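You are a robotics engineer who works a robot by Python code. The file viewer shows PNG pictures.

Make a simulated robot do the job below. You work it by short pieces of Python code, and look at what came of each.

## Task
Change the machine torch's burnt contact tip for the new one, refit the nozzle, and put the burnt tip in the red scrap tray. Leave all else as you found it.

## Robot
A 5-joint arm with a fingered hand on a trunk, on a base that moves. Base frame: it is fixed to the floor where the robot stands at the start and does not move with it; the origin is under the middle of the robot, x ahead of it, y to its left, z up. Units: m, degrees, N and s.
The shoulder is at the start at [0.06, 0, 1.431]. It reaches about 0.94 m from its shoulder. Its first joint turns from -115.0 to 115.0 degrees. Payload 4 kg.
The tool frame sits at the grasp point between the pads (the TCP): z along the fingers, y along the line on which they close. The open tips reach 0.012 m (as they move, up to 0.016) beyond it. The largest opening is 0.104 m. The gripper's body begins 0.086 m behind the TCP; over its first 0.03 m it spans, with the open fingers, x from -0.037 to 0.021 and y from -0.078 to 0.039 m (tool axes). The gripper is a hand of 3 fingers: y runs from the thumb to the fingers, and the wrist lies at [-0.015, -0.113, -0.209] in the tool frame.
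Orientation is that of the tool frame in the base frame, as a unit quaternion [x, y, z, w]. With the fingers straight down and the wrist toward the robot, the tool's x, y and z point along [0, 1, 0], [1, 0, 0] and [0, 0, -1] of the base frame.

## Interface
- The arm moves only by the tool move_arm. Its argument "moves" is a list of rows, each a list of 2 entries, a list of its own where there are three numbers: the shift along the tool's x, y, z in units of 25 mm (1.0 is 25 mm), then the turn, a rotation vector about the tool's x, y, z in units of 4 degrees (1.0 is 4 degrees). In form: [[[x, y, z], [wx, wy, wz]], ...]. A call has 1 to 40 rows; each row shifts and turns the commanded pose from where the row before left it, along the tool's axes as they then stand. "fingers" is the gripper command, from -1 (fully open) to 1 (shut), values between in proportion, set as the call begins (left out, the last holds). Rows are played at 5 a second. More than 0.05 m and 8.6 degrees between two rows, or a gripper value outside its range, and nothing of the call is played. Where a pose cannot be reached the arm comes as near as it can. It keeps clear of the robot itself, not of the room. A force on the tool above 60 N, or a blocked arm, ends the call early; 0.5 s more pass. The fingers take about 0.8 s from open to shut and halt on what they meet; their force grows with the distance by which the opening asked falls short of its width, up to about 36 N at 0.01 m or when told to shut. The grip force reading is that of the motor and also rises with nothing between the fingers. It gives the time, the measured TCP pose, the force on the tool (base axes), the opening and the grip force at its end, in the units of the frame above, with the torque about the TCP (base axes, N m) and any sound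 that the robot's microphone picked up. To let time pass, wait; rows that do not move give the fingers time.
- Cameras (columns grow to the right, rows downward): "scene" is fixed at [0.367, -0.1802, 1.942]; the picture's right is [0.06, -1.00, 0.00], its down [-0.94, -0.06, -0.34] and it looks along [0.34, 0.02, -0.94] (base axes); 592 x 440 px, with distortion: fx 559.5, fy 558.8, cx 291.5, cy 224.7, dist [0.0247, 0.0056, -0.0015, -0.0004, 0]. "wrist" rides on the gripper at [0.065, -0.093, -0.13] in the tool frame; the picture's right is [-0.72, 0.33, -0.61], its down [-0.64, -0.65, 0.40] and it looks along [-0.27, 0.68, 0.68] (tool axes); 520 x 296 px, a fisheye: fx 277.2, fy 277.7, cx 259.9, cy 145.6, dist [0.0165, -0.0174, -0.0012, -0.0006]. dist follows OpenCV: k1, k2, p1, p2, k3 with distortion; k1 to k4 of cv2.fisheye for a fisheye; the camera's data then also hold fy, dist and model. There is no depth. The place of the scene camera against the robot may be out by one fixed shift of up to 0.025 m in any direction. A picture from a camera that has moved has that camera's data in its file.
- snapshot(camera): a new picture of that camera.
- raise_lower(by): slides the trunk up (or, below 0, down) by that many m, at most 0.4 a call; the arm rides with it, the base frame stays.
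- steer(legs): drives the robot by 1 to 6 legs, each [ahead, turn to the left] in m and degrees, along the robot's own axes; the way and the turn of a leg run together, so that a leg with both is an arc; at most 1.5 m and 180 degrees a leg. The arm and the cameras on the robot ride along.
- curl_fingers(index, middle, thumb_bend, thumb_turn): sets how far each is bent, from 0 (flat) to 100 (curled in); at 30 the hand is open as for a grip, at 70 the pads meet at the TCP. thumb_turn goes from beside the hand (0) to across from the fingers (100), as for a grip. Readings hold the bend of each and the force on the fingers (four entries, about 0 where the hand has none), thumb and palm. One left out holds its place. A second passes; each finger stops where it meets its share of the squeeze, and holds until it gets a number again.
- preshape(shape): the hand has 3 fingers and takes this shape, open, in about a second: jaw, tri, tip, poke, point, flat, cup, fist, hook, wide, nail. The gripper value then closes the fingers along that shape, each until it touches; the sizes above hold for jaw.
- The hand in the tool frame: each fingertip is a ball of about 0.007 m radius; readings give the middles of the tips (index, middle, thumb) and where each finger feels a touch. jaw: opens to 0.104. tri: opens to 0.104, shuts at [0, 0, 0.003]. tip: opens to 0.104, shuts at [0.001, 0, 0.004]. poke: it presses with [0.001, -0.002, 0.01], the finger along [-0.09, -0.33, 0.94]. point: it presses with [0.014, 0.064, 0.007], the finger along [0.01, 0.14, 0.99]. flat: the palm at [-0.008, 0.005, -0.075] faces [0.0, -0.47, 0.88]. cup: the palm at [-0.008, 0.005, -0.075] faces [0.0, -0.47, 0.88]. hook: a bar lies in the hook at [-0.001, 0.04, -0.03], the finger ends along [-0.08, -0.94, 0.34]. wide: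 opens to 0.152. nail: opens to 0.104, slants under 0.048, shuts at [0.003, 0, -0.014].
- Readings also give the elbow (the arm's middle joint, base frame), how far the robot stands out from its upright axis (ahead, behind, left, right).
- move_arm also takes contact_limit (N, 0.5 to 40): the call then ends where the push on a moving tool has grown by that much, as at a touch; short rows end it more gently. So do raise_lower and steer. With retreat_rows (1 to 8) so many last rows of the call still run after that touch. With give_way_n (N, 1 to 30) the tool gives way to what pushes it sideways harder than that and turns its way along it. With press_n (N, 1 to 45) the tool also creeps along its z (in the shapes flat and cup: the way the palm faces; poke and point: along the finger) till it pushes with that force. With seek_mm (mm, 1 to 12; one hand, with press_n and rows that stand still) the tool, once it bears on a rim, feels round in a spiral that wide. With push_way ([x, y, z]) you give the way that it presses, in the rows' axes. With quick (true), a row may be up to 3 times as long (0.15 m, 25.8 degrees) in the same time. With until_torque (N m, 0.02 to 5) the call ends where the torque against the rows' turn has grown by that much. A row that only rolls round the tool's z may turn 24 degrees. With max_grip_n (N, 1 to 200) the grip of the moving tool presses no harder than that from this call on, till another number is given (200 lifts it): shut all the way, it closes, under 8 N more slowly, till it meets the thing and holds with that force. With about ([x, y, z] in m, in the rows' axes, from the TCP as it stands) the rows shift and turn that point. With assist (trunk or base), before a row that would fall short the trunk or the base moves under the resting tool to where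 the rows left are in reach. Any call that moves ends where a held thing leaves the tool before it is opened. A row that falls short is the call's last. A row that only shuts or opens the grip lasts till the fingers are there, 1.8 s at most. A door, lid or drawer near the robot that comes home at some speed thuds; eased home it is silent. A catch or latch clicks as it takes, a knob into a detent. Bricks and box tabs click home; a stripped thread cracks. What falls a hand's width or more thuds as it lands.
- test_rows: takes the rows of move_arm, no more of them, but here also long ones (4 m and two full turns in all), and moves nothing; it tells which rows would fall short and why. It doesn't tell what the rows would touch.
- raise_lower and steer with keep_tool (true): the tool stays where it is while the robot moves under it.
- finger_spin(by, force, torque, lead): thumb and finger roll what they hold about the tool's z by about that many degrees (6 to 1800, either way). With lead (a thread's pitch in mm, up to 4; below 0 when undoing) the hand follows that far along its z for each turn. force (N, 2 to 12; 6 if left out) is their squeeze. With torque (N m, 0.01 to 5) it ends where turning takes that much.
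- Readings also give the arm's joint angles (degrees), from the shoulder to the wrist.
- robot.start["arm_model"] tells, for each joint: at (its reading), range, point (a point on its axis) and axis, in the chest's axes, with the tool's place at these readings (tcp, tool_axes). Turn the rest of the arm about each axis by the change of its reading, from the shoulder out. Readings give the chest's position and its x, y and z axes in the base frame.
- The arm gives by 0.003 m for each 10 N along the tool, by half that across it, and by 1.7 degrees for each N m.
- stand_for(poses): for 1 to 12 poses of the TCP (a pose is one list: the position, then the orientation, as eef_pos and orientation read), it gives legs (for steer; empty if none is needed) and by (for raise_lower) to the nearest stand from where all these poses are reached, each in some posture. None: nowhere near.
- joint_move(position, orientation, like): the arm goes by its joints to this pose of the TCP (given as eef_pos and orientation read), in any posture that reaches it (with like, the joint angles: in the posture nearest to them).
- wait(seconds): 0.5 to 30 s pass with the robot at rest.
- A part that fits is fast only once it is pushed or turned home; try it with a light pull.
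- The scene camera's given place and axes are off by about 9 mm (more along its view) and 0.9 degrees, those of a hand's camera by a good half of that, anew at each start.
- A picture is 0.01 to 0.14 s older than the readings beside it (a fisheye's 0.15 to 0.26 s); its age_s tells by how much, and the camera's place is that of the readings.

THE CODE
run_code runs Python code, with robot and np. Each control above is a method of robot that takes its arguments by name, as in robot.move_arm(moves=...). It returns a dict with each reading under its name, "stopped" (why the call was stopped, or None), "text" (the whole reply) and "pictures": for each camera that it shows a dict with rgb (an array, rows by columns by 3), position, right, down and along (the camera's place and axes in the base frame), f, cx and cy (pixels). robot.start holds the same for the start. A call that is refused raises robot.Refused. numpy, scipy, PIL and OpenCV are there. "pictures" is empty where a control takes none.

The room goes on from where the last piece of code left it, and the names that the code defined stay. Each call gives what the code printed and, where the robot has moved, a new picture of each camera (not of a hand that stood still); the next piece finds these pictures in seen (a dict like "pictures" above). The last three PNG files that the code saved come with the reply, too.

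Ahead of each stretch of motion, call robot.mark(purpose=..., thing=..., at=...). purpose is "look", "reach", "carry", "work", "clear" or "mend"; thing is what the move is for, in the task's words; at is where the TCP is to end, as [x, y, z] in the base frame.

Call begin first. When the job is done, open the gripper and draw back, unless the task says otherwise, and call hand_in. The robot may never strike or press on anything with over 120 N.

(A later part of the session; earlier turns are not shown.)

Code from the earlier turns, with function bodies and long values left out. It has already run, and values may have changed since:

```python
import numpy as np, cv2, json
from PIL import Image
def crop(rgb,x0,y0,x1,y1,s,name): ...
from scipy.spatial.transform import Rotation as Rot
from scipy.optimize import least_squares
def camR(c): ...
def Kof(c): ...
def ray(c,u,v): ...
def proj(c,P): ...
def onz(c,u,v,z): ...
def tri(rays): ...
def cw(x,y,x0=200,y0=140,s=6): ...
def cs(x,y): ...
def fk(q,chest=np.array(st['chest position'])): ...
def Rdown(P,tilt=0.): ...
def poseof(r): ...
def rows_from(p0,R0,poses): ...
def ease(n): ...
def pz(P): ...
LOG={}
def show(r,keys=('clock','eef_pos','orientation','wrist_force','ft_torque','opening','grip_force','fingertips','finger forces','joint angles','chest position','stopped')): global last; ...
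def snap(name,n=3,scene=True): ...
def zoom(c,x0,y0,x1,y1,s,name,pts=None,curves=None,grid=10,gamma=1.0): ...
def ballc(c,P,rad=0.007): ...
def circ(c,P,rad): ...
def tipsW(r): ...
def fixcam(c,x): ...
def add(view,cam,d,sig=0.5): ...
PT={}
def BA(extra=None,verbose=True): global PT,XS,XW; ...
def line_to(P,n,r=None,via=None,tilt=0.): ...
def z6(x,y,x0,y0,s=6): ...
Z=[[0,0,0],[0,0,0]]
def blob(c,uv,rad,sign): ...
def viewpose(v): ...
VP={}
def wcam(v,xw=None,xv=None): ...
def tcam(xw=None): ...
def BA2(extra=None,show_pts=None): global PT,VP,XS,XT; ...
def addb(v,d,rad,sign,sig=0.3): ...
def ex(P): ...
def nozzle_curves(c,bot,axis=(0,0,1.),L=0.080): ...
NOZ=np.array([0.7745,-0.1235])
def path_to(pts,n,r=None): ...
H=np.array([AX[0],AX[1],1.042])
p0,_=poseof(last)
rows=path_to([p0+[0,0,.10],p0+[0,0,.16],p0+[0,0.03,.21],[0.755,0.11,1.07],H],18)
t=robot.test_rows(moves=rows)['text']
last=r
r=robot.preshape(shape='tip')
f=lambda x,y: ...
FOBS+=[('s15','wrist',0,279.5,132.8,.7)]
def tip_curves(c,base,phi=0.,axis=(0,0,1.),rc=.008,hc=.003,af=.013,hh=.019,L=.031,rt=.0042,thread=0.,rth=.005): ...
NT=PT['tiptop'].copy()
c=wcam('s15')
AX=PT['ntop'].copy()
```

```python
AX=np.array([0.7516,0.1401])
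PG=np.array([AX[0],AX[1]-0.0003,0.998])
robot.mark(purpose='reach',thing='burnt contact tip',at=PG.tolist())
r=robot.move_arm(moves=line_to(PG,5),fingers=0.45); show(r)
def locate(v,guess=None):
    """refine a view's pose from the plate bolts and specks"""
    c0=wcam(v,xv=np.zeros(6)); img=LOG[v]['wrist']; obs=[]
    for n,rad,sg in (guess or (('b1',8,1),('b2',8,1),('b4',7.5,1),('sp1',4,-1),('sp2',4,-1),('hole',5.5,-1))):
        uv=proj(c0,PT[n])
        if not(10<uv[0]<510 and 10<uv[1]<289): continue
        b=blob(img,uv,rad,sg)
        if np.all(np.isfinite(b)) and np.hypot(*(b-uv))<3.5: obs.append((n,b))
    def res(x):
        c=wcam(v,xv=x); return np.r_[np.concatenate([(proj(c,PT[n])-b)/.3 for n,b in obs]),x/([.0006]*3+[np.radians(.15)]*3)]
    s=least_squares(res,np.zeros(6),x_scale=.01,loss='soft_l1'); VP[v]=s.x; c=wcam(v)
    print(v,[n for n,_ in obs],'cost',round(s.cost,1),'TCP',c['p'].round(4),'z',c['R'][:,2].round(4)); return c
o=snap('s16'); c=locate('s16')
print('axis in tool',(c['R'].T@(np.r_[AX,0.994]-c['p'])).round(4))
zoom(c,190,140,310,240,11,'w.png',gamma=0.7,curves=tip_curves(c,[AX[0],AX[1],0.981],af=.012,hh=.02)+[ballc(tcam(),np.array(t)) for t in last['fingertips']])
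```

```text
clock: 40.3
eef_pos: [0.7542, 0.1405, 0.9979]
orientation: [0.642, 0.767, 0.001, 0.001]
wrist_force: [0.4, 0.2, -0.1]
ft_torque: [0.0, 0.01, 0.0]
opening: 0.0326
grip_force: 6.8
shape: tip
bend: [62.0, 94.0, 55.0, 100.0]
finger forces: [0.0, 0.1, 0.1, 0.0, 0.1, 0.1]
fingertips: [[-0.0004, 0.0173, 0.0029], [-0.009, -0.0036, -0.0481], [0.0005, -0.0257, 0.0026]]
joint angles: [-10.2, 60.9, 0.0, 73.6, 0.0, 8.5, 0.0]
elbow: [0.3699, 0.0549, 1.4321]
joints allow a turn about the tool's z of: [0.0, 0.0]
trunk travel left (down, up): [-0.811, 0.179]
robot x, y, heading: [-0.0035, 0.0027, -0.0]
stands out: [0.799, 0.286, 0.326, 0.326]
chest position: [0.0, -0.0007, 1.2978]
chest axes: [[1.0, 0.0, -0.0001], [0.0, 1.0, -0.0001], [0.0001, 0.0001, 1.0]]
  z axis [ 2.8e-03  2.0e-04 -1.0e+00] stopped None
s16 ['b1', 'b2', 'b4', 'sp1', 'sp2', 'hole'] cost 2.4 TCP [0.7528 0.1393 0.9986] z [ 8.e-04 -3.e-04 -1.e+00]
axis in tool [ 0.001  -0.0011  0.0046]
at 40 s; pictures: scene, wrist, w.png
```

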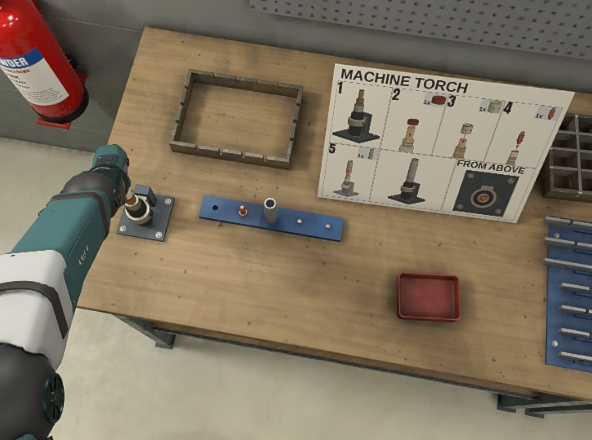

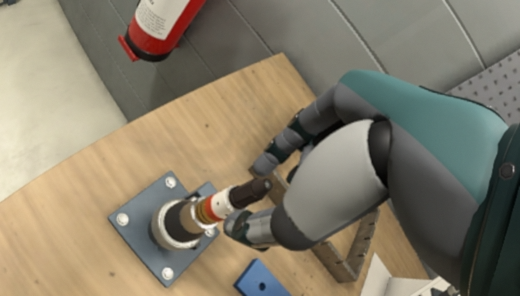

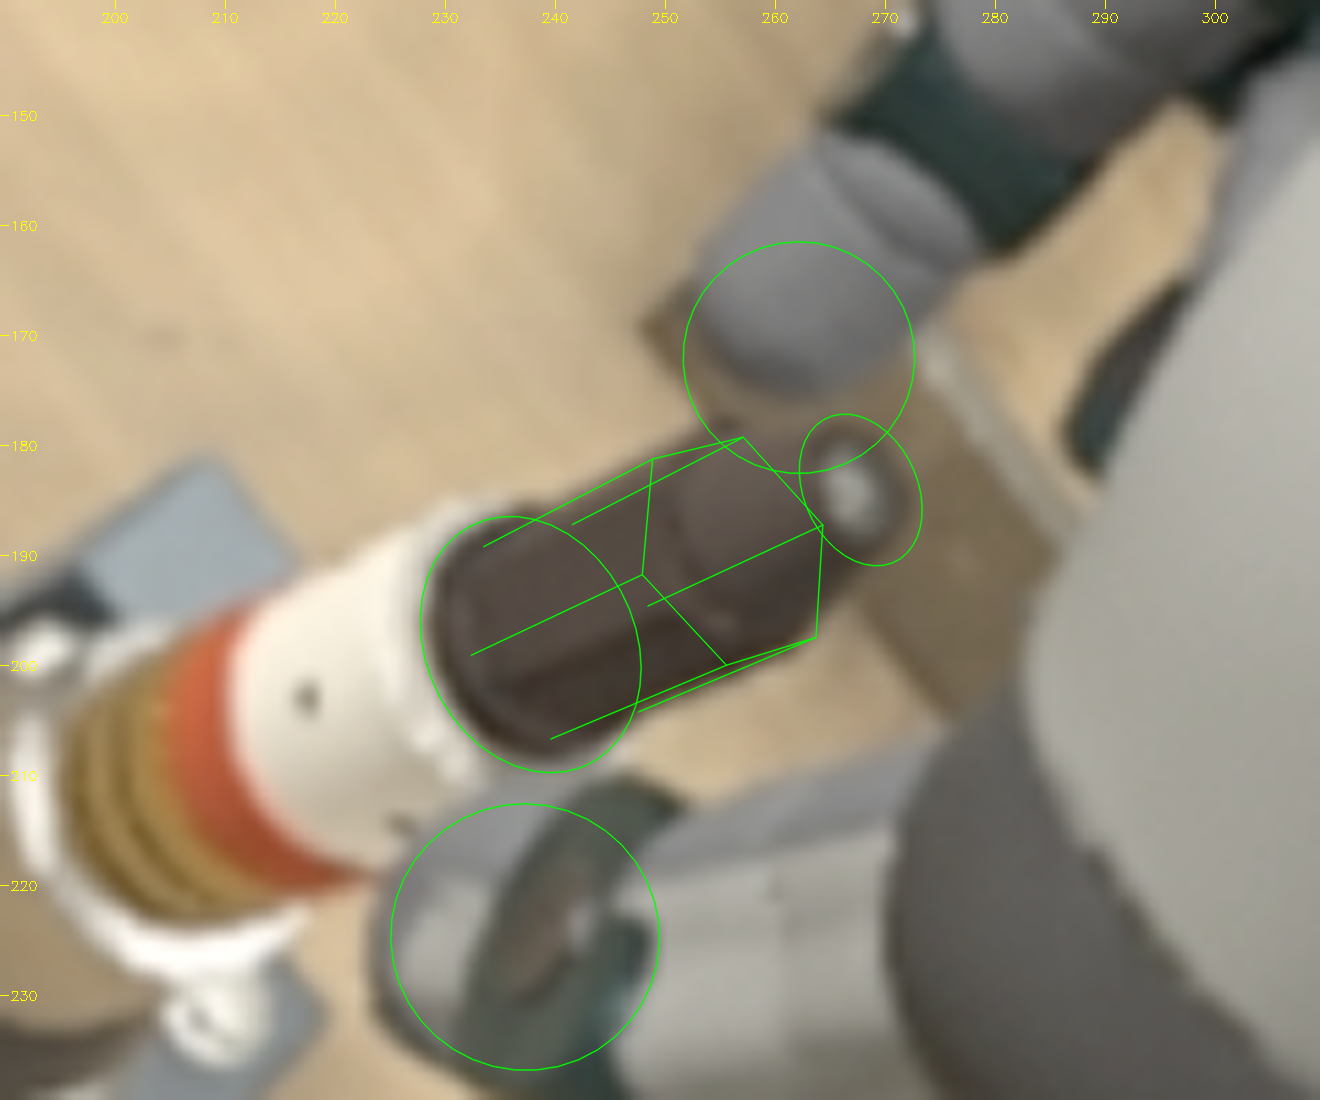

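```python
robot.mark(purpose='work',thing='burnt contact tip',at=[PG[0],PG[1],1.005])
r=robot.finger_spin(by=-540,force=8,lead=-1.25); show(r)
o=snap('s17'); c=locate('s17')
zoom(c,190,140,310,240,11,'w.png',gamma=0.7,curves=tip_curves(c,[AX[0],AX[1],0.981],af=.012,hh=.02))
```

```text
clock: 43.7
eef_pos: [0.7541, 0.1405, 0.998]
orientation: [0.642, 0.767, 0.001, 0.001]
wrist_force: [-0.1, -0.7, 0.1]
mean force: [0.34, -0.51, 0.06]
ft_torque: [0.0, 0.01, -0.02]
opening: 0.0087
grip_force: 8.1
shape: tip
bend: [67.0, 100.0, 66.0, 100.0]
finger forces: [7.1, 0.1, 0.0, 0.0, 7.1, 0.0]
fingertips: [[0.0019, 0.0101, 0.0039], [-0.0084, -0.0033, -0.0586], [-0.0002, -0.0132, 0.0031]]
touch: [[0.0, 0.0051, 0.004], -, [0.0013, -0.0085, 0.0032]]
joint angles: [-10.2, 60.9, 0.0, 73.7, 0.0, 8.4, 0.0]
elbow: [0.3699, 0.0549, 1.4321]
trunk travel left (down, up): [-0.811, 0.179]
robot x, y, heading: [-0.0035, 0.0027, -0.0]
stands out: [0.799, 0.286, 0.326, 0.326]
chest position: [0.0, -0.0008, 1.2978]
chest axes: [[1.0, 0.0, -0.0002], [0.0, 1.0, -0.0001], [0.0002, 0.0001, 1.0]]
fingers rolled: 0.0
strokes: 0
stopped: the wrist has no room to roll
  z axis [ 2.8e-03  2.0e-04 -1.0e+00] stopped the wrist has no room to roll
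s17 ['b1', 'b2', 'b4', 'sp1', 'sp2', 'hole'] cost 1.2 TCP [0.7532 0.1393 0.9983] z [ 1.2e-03  1.0e-04 -1.0e+00]
at 44 s; pictures: scene, wrist, w.png
```

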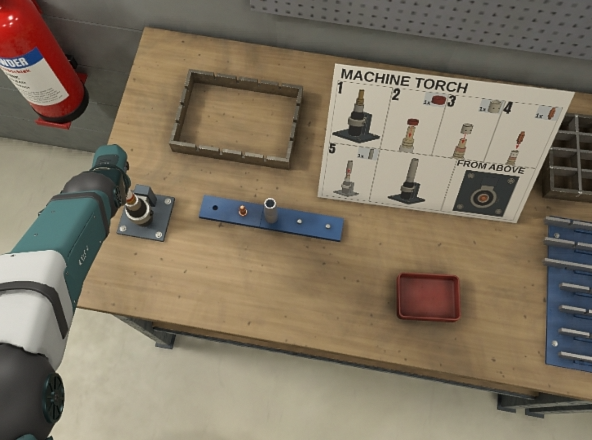

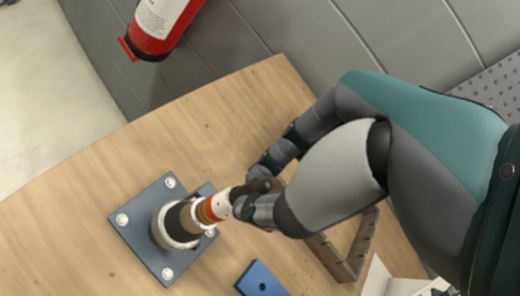

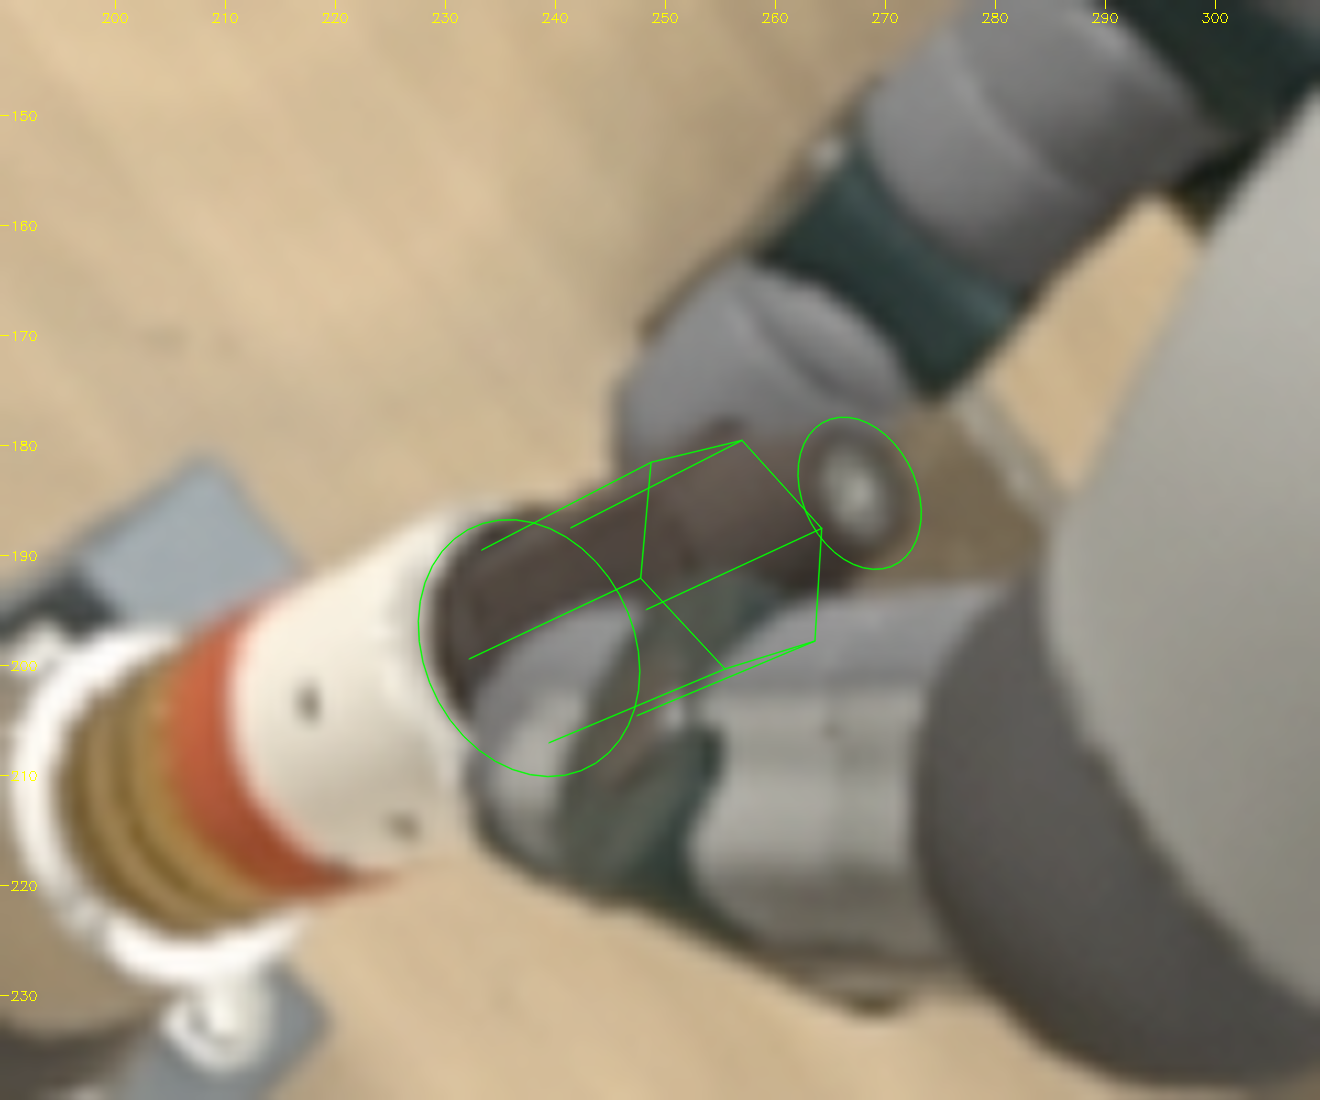

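```python
robot.mark(purpose='work',thing='burnt contact tip',at=[PG[0],PG[1],0.998])
r=robot.finger_spin(by=-90,force=8); show(r)
o=snap('s18'); c=locate('s18')
zoom(c,190,140,310,240,11,'w.png',gamma=0.6,curves=tip_curves(c,[AX[0],AX[1],0.981],af=.012,hh=.02))
```

```text
clock: 48.7
eef_pos: [0.7539, 0.1405, 0.9981]
orientation: [0.642, 0.767, 0.001, 0.001]
wrist_force: [0.1, 0.5, 0.6]
ft_torque: [0.0, 0.01, 0.01]
opening: 0.0151
grip_force: 0.0
shape: tip
bend: [65.0, 96.0, 65.0, 100.0]
finger forces: [0.1, 0.1, 0.0, 0.0, 0.1, 0.1]
fingertips: [[0.0058, 0.0136, 0.0047], [-0.0091, -0.0038, -0.0528], [-0.0053, -0.016, 0.0033]]
joint angles: [-10.2, 60.9, 0.0, 73.7, 0.0, 8.4, 0.0]
elbow: [0.3699, 0.0549, 1.4321]
trunk travel left (down, up): [-0.811, 0.179]
robot x, y, heading: [-0.0035, 0.0027, -0.0]
stands out: [0.798, 0.286, 0.326, 0.326]
chest position: [-0.0001, -0.0008, 1.2977]
chest axes: [[1.0, 0.0, -0.0001], [0.0, 1.0, -0.0001], [0.0001, 0.0001, 1.0]]
fingers rolled: -49.0
strokes: 2
stopped: it turns too hard, or the strokes slip, at about 0.09 N m
  z axis [ 2.8e-03  2.0e-04 -1.0e+00] stopped it turns too hard, or the strokes slip, at about 0.09 N m
s18 ['b1', 'b2', 'b4', 'sp1', 'sp2', 'hole'] cost 1.6 TCP [0.753  0.1394 0.9985] z [ 9.e-04  3.e-04 -1.e+00]
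at 49 s; pictures: scene, wrist, w.png
```

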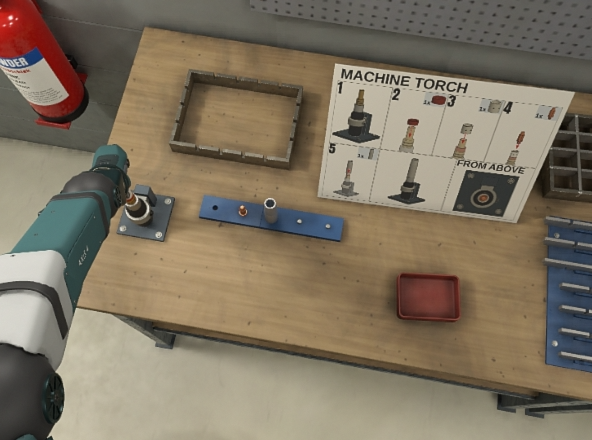

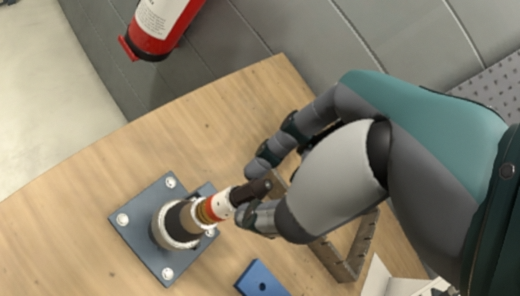

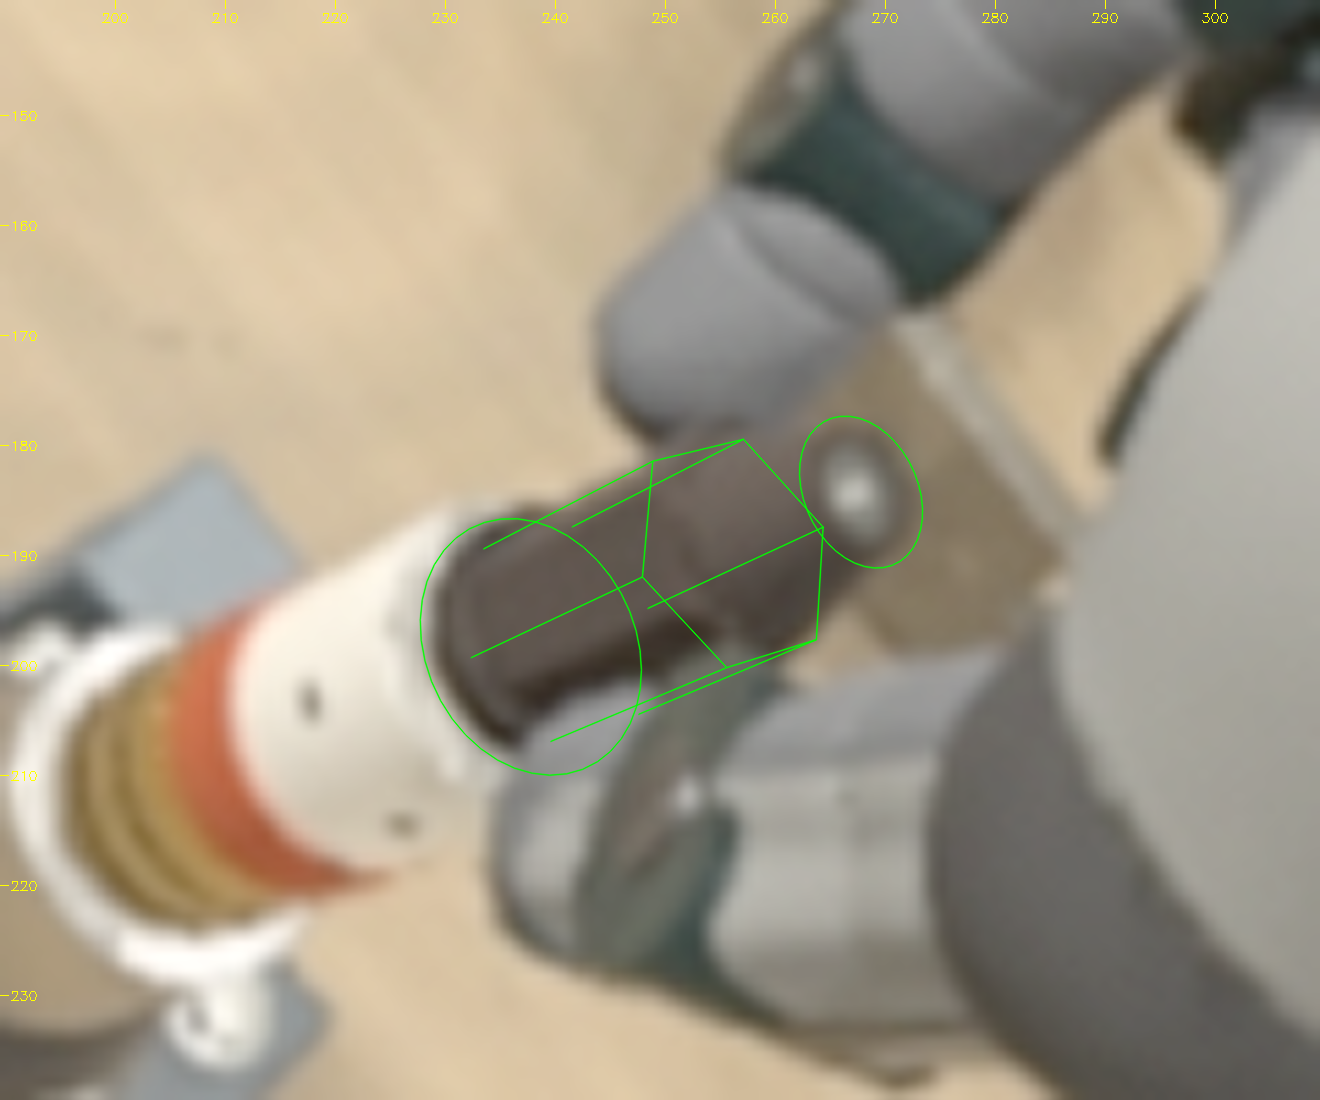

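```python
r=robot.move_arm(moves=[Z],max_grip_n=200); last=r
r=robot.finger_spin(by=-90,force=12); show(r)
o=snap('s19'); c=locate('s19')
zoom(c,190,140,310,240,11,'w.png',gamma=0.6,curves=tip_curves(c,[AX[0],AX[1],0.981],af=.012,hh=.02))
```

```text
clock: 56.5
eef_pos: [0.7535, 0.139, 0.9985]
orientation: [0.642, 0.767, 0.001, 0.001]
wrist_force: [-0.5, 0.5, -0.4]
mean force: [0.16, -0.87, 0.21]
ft_torque: [0.0, -0.03, -0.01]
opening: 0.0125
grip_force: 0.1
shape: tip
bend: [65.0, 96.0, 65.0, 100.0]
finger forces: [0.0, 0.0, 0.0, 0.0, 0.0, 0.0]
fingertips: [[0.0083, 0.0122, 0.0036], [-0.0087, -0.0028, -0.051], [-0.0051, -0.0154, 0.0035]]
joint angles: [-10.2, 60.9, 0.0, 73.7, 0.0, 8.4, 0.0]
elbow: [0.3699, 0.0549, 1.4321]
trunk travel left (down, up): [-0.811, 0.179]
robot x, y, heading: [-0.0034, 0.0027, -0.0]
stands out: [0.799, 0.286, 0.326, 0.326]
chest position: [0.0002, -0.001, 1.2977]
chest axes: [[1.0, -0.0006, -0.0003], [0.0006, 1.0, 0.0001], [0.0003, -0.0001, 1.0]]
fingers rolled: -65.0
strokes: 2
stopped: it turns too hard, or the strokes slip, at about 0.08 N m
  z axis [ 2.8e-03  2.0e-04 -1.0e+00] stopped it turns too hard, or the strokes slip, at about 0.08 N m
s19 ['b1', 'b2', 'b4', 'sp1', 'sp2', 'hole'] cost 1.9 TCP [0.753  0.1386 0.9989] z [ 5.0e-04  2.4e-03 -1.0e+00]
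at 57 s; pictures: scene, wrist, w.png
```

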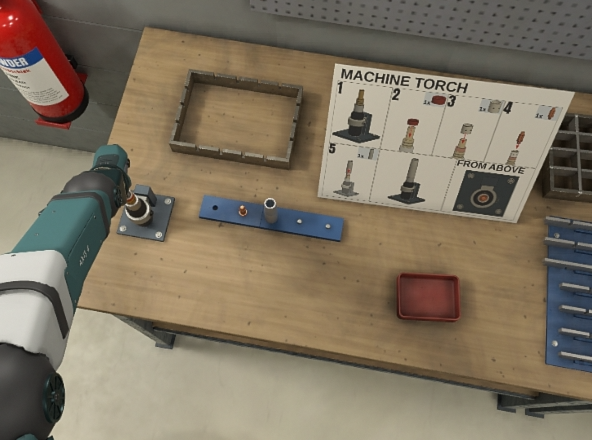

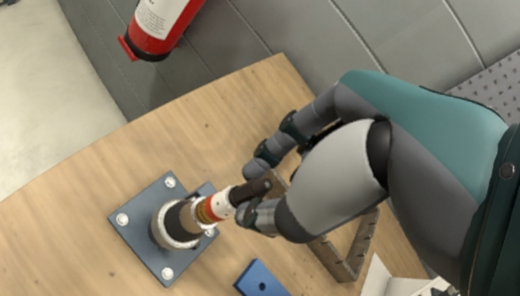

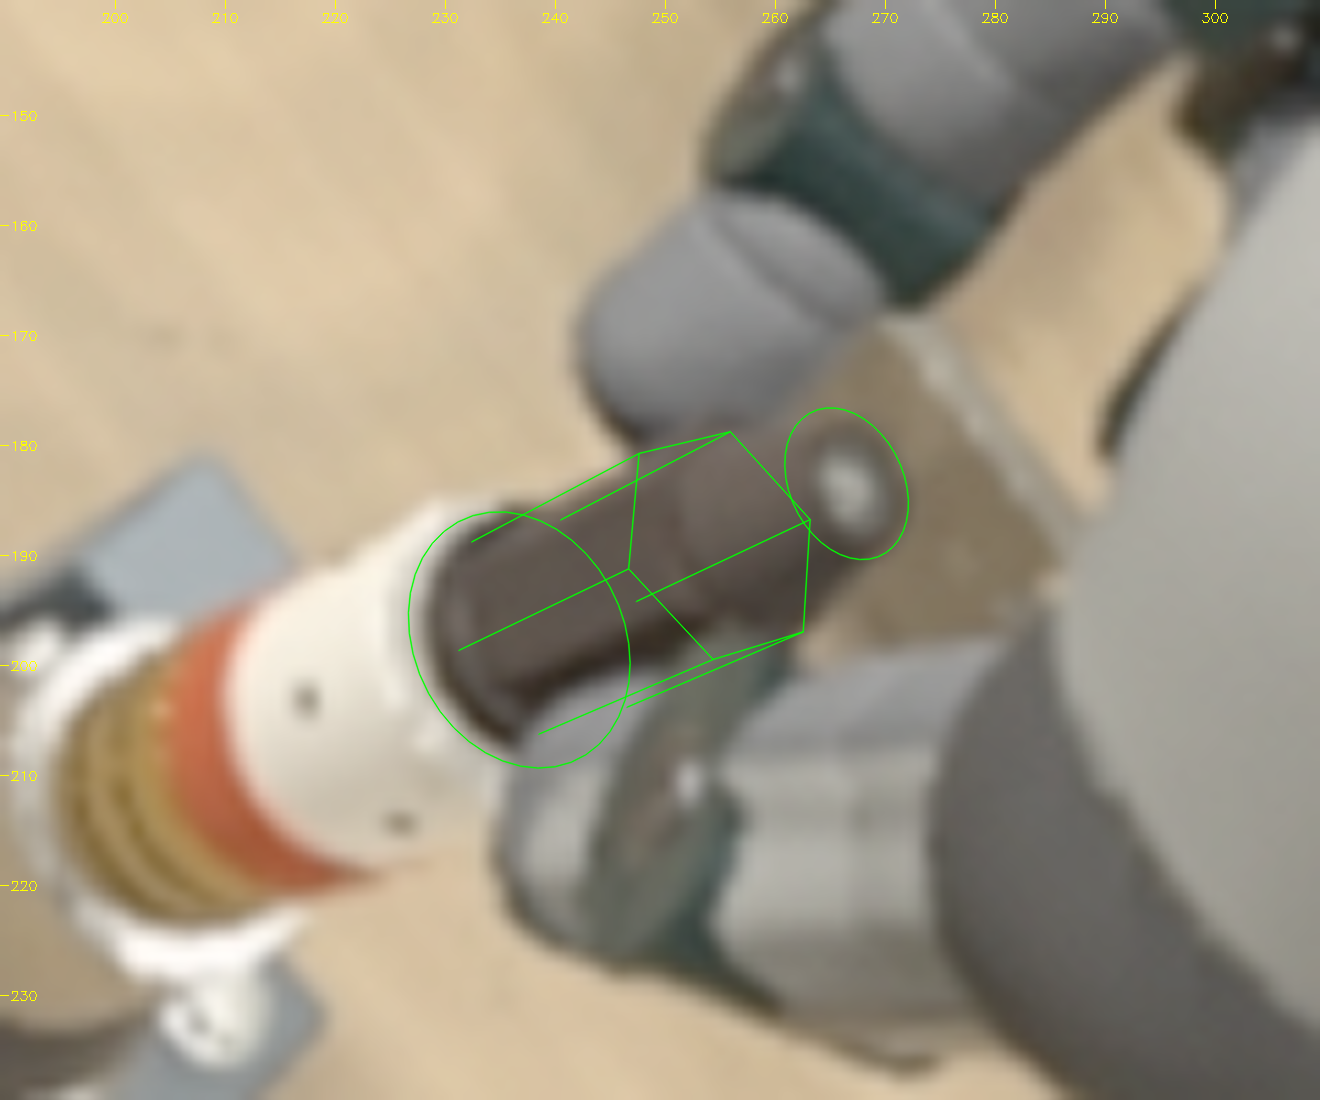

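```python
def strip(vs,name,x0=222,y0=170,x1=282,y1=215,s=12,lo=10,hi=90):
    out=[]
    for v in vs:
        g=np.asarray(LOG[v]['wrist']['rgb'],float)[y0:y1,x0:x1]
        g=np.clip((g-lo)/(hi-lo),0,1)*255
        im=cv2.resize(g.astype(np.uint8),None,fx=s,fy=s,interpolation=cv2.INTER_CUBIC).copy(); cv2.putText(im,v,(5,20),0,.7,(255,0,0),2); out.append(im)
    if len(out)%2: out.append(0*out[0])
    Image.fromarray(np.vstack([np.hstack(out[i:i+2]) for i in range(0,len(out),2)])).save(name)
strip(['s16','s17','s18','s19'],'w.png')
```

```text
at 57 s; pictures: w.png
```

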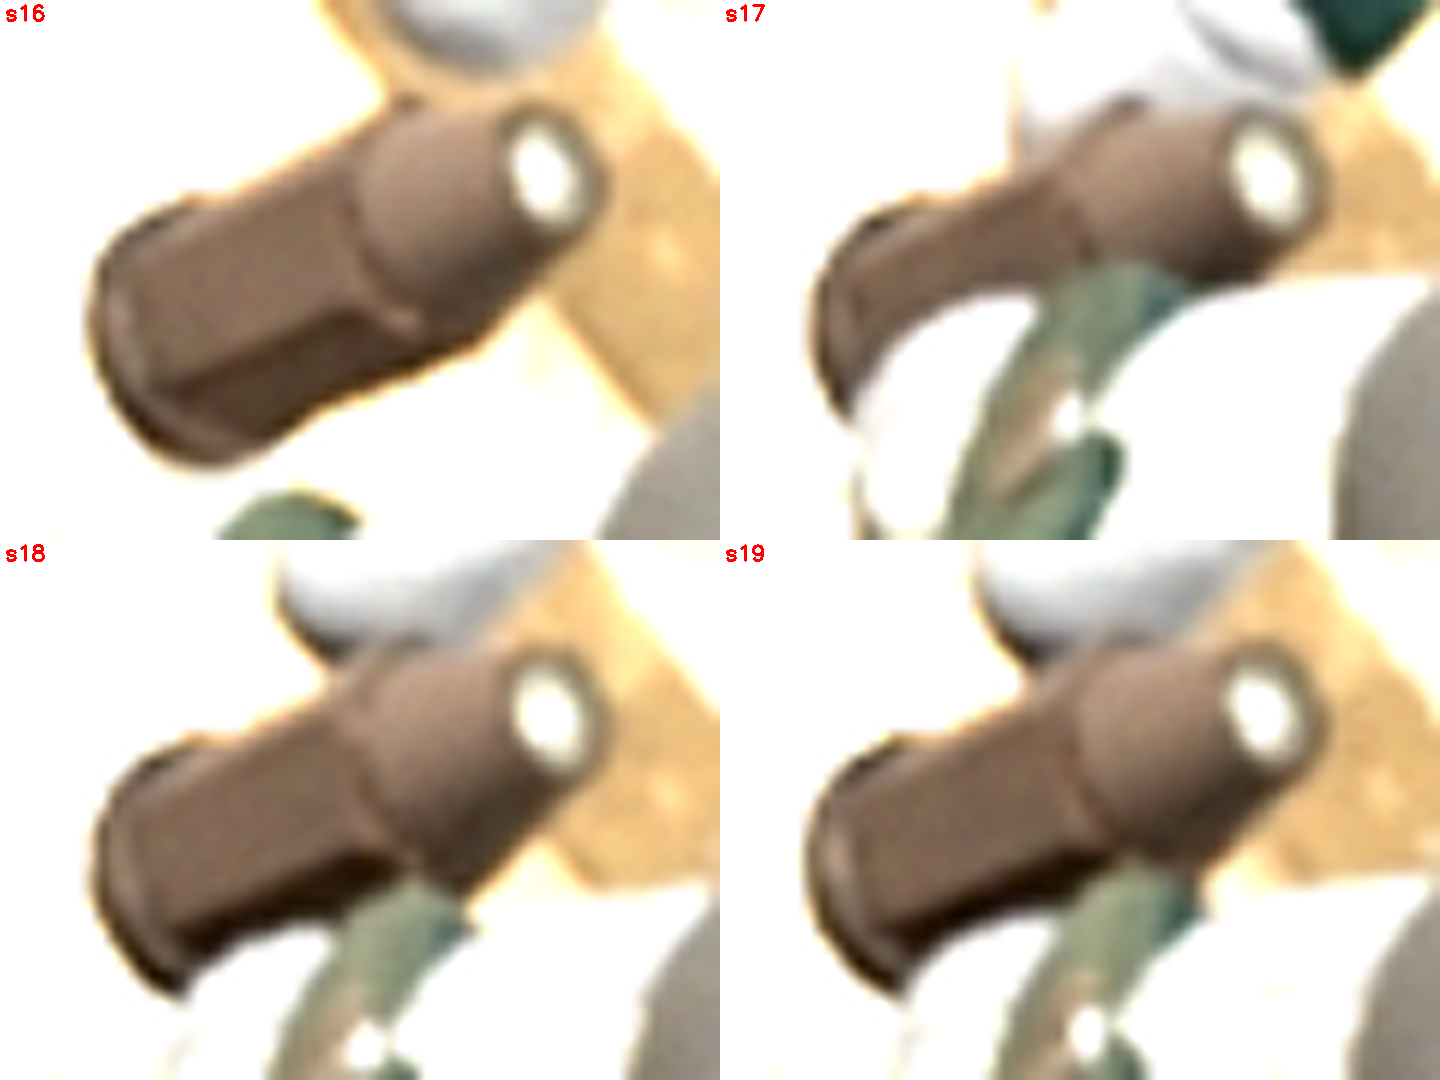

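```python
robot.mark(purpose='work',thing='burnt contact tip',at=[PG[0],PG[1],0.998])
r=robot.curl_fingers(index=74,thumb_bend=74); show(r)
o=snap('s20'); c=locate('s20')
zoom(c,190,140,310,240,11,'w.png',gamma=0.6)
strip(['s19','s20'],'w2.png')
```

```text
clock: 57.5
eef_pos: [0.7513, 0.139, 0.9998]
orientation: [0.642, 0.766, -0.001, -0.001]
wrist_force: [-5.4, -2.2, 0.8]
mean force: [-2.08, -1.88, 0.75]
ft_torque: [-0.01, 0.04, -0.01]
opening: 0.0061
grip_force: 19.9
shape: fingers
bend: [69.0, 93.0, 70.0, 100.0]
finger forces: [17.3, 0.1, 0.0, 0.1, 22.8, 0.0]
fingertips: [[0.0057, 0.0108, 0.0039], [-0.0097, -0.003, -0.0468], [-0.0003, -0.0097, 0.0044]]
touch: [[0.0056, 0.0057, 0.0025], -, [0.001, -0.0058, 0.0035]]
joint angles: [-10.1, 60.8, 0.0, 73.9, 0.0, 8.5, 0.0]
elbow: [0.3692, 0.0562, 1.428]
trunk travel left (down, up): [-0.811, 0.179]
robot x, y, heading: [-0.0036, 0.0027, -0.0]
stands out: [0.797, 0.286, 0.326, 0.326]
chest position: [-0.0011, 0.0006, 1.2985]
chest axes: [[1.0, 0.0001, 0.0006], [-0.0001, 1.0, 0.0001], [-0.0006, -0.0001, 1.0]]
  z axis [-2.8e-03 -2.0e-04 -1.0e+00] stopped None
s20 ['b1', 'b2', 'b4', 'sp1', 'sp2', 'hole'] cost 0.9 TCP [0.7515 0.1386 0.9995] z [-2.4e-03 -4.0e-04 -1.0e+00]
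at 58 s; pictures: scene, wrist, w.png, w2.png
```

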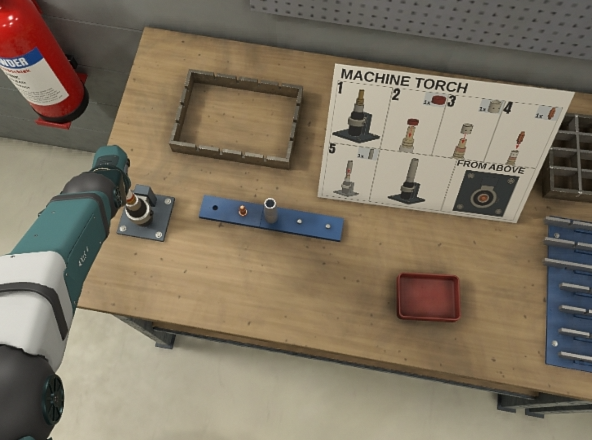

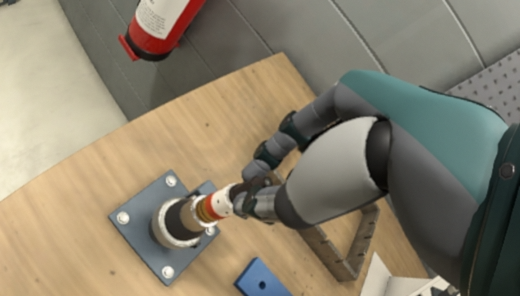

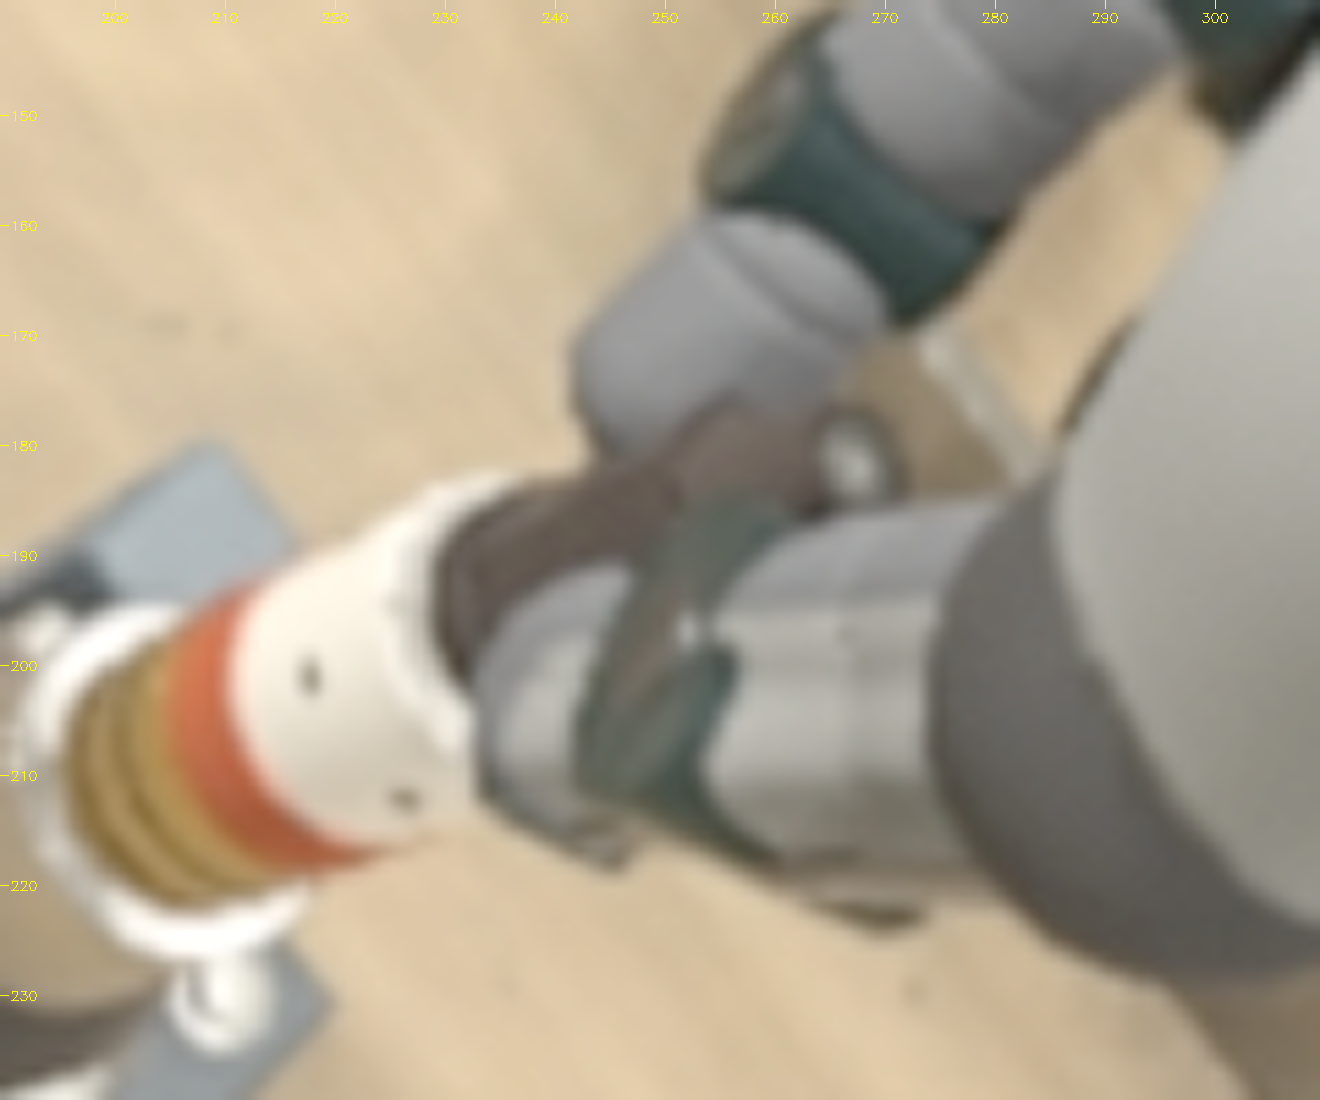

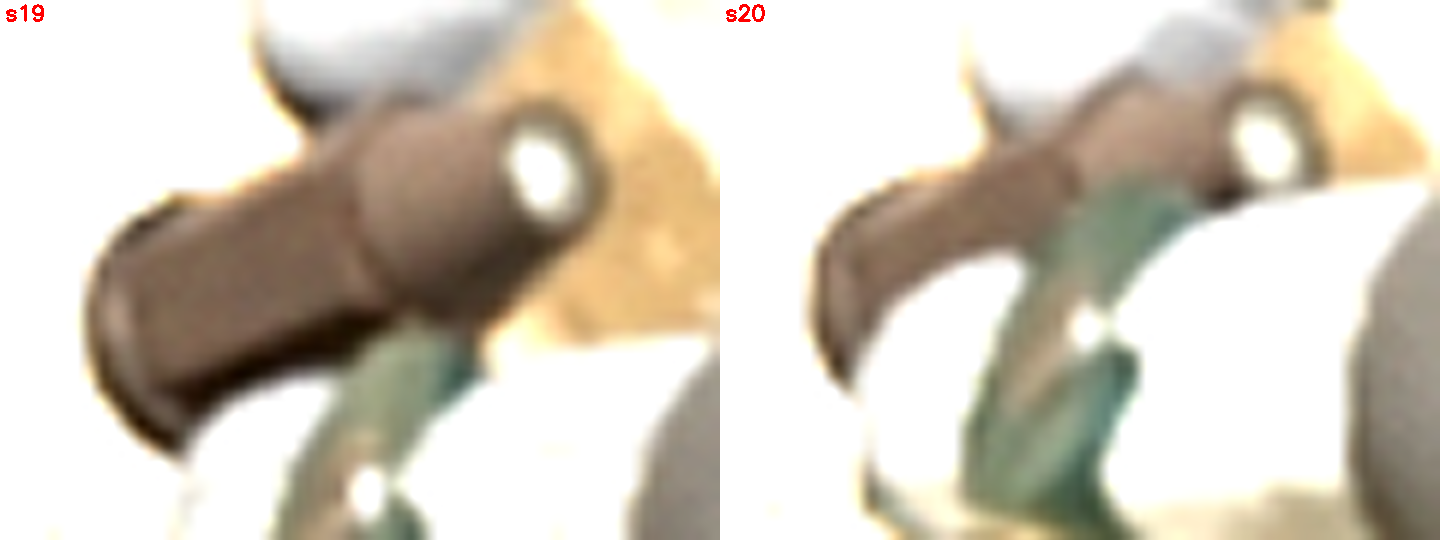

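```python
IDX=[0,1,3,5,6]
def ik5(C,ct,az,chest,q0,ytilt=0.):
    def res(x):
        q=np.zeros(7);q[IDX]=x; p,R=fk(q,chest); y=R[:,1]
        return np.r_[(p+R@ct-C)*100,y[2]-ytilt,np.arctan2(y[1],y[0])-az]
    s=least_squares(res,np.array(q0,float)[IDX],xtol=1e-12,ftol=1e-12); q=np.zeros(7);q[IDX]=s.x
    return q,fk(q,chest),s.cost
def stroke_poses(alphas,ct,r=None,dz=None):
    """poses in which the pinch line is level and stands at alphas (deg, anticlockwise from above) from the fingers-down pose"""
    r=r or last; p0,R0=poseof(r); C=p0+R0@ct; chest=np.array(r['chest position']); q=r['joint angles']
    Rn=Rdown(C); az0=np.arctan2(Rn[1,1],Rn[0,1]); out=[]
    for i,a in enumerate(alphas):
        q,(p,R),cost=ik5(C+[0,0,0 if dz is None else dz[i]],ct,az0+np.radians(a),chest,q); assert cost<1e-8; out.append((p,R,q))
    return out
ct=np.array([0.002,0.0003,0.004])
for a,(p,R,q) in zip((0,10,20,30,-10,-20,-30),stroke_poses((0,10,20,30,-10,-20,-30),ct)):
    print(a,q[IDX].round(1),'tilt',np.degrees(np.arccos(-R[2,2])).round(1),p.round(4))
sp=stroke_poses(np.linspace(0,24,9),ct)
rows=rows_from(sp[0][0],sp[0][1],[s[:2] for s in sp[1:]])
print(np.round(rows,3)); print(robot.test_rows(moves=rows)['text'])
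```

```text
code32:18: RuntimeWarning: invalid value encountered in arccos
  print(a,q[IDX].round(1),'tilt',np.degrees(np.arccos(-R[2,2])).round(1),p.round(4))
0 [-10.1  60.7  74.    8.3  -0.3] tilt nan [0.7513 0.139  0.9998]
10 [-10.8  60.6  74.1   7.7 -12. ] tilt 7.3 [0.7515 0.1395 1.    ]
20 [-11.4  60.1  75.8   4.5 -23.9] tilt 14.9 [0.7514 0.1401 1.0002]
30 [-12.2  59.3  79.5  -1.8 -36.3] tilt 23.8 [0.7511 0.1407 1.0003]
-10 [-9.5 60.3 75.6  6.5 11.5] tilt 7.0 [0.7509 0.1385 0.9995]
-20 [-9.  59.6 78.7  2.2 23.6] tilt 14.7 [0.7504 0.1382 0.9992]
-30 [-8.6 59.  83.2 -5.3 36.3] tilt 23.9 [0.7498 0.1379 0.9986]
[[[ 0.005  0.004 -0.003]
  [-0.016 -0.53  -0.75 ]]

 [[ 0.005  0.004 -0.003]
  [-0.044 -0.533 -0.749]]

 [[ 0.006  0.003 -0.003]
  [-0.072 -0.539 -0.747]]

 [[ 0.006  0.003 -0.003]
  [-0.1   -0.549 -0.743]]

 [[ 0.006  0.003 -0.003]
  [-0.129 -0.562 -0.739]]

 [[ 0.006  0.002 -0.003]
  [-0.158 -0.58  -0.733]]

 [[ 0.006  0.002 -0.003]
  [-0.188 -0.603 -0.726]]

 [[ 0.007  0.001 -0.003]
  [-0.22  -0.632 -0.717]]]
every row is in reach
fingertips at the last pose, as now bent (base frame): [[0.759, 0.15, 0.995], [0.747, 0.143, 1.047], [0.746, 0.134, 0.996]]
at 58 s; pictures: scene, wrist
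```

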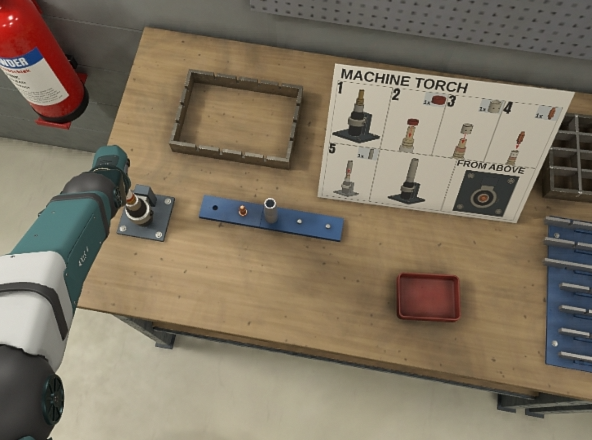

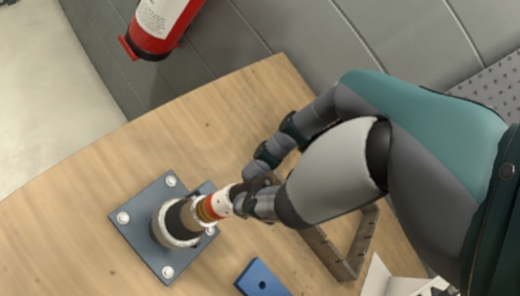

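```python
r=robot.curl_fingers(index=80,thumb_bend=78); show(r)
if r['opening']>0.003 and min(r['finger forces'][0],r['finger forces'][4])>12:
    r=robot.move_arm(moves=rows+[Z]*3,until_torque=0.6); show(r)
o=snap('s21')
zoom(o['wrist'],190,140,310,240,11,'w.png',gamma=0.6)
strip(['s20','s21'],'w2.png')
```

```text
clock: 58.5
eef_pos: [0.7515, 0.1383, 0.9972]
orientation: [0.643, 0.766, -0.001, -0.001]
wrist_force: [-3.6, -2.1, -0.7]
mean force: [-3.99, -2.37, 0.08]
ft_torque: [-0.04, 0.01, -0.05]
opening: 0.0063
grip_force: 15.5
shape: fingers
bend: [70.0, 93.0, 66.0, 100.0]
finger forces: [13.9, 0.1, 0.0, 0.1, 17.6, 0.1]
fingertips: [[0.0071, 0.01, 0.0019], [-0.0097, -0.003, -0.0468], [0.0007, -0.0107, 0.0017]]
touch: [[0.0064, 0.0056, 0.0015], -, [0.0024, -0.0059, 0.0023]]
joint angles: [-10.1, 60.8, 0.0, 73.9, 0.0, 8.4, 0.0]
elbow: [0.3701, 0.0518, 1.4343]
trunk travel left (down, up): [-0.811, 0.179]
robot x, y, heading: [-0.0035, 0.0027, -0.0]
stands out: [0.797, 0.286, 0.326, 0.326]
chest position: [-0.0011, -0.0002, 1.2986]
chest axes: [[1.0, -0.0001, 0.0001], [0.0001, 1.0, 0.0001], [-0.0001, -0.0001, 1.0]]
  z axis [-2.8e-03 -2.0e-04 -1.0e+00] stopped None
clock: 60.7
eef_pos: [0.751, 0.1428, 0.9988]
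orientation: [0.462, 0.873, -0.075, 0.137]
wrist_force: [-6.4, 0.3, 0.1]
mean force: [-6.3, 0.28, -0.11]
ft_torque: [0.04, -0.01, -0.01]
opening: 0.0038
grip_force: 14.1
shape: fingers
bend: [71.0, 93.0, 66.0, 100.0]
finger forces: [11.7, 0.0, 0.0, 0.0, 16.9, 0.0]
fingertips: [[0.0072, 0.0066, 0.0011], [-0.0097, -0.003, -0.0468], [0.0006, -0.01, 0.0023]]
touch: [[0.0046, 0.0048, 0.0038], -, [0.0015, -0.0058, 0.0023]]
joint angles: [-11.8, 60.0, 0.0, 76.9, 0.0, 2.8, -28.5]
elbow: [0.3653, 0.0626, 1.4358]
joints allow a turn about the tool's z of: [0.0, 0.0]
trunk travel left (down, up): [-0.811, 0.179]
robot x, y, heading: [-0.0035, 0.0027, -0.0]
stands out: [0.792, 0.286, 0.326, 0.326]
chest position: [-0.0016, 0.0001, 1.2987]
chest axes: [[1.0, 0.0001, 0.0005], [-0.0001, 1.0, -0.0002], [-0.0005, 0.0002, 1.0]]
  z axis [ 0.1699 -0.2575 -0.9512] stopped None
at 61 s; pictures: scene, wrist, w.png, w2.png
```

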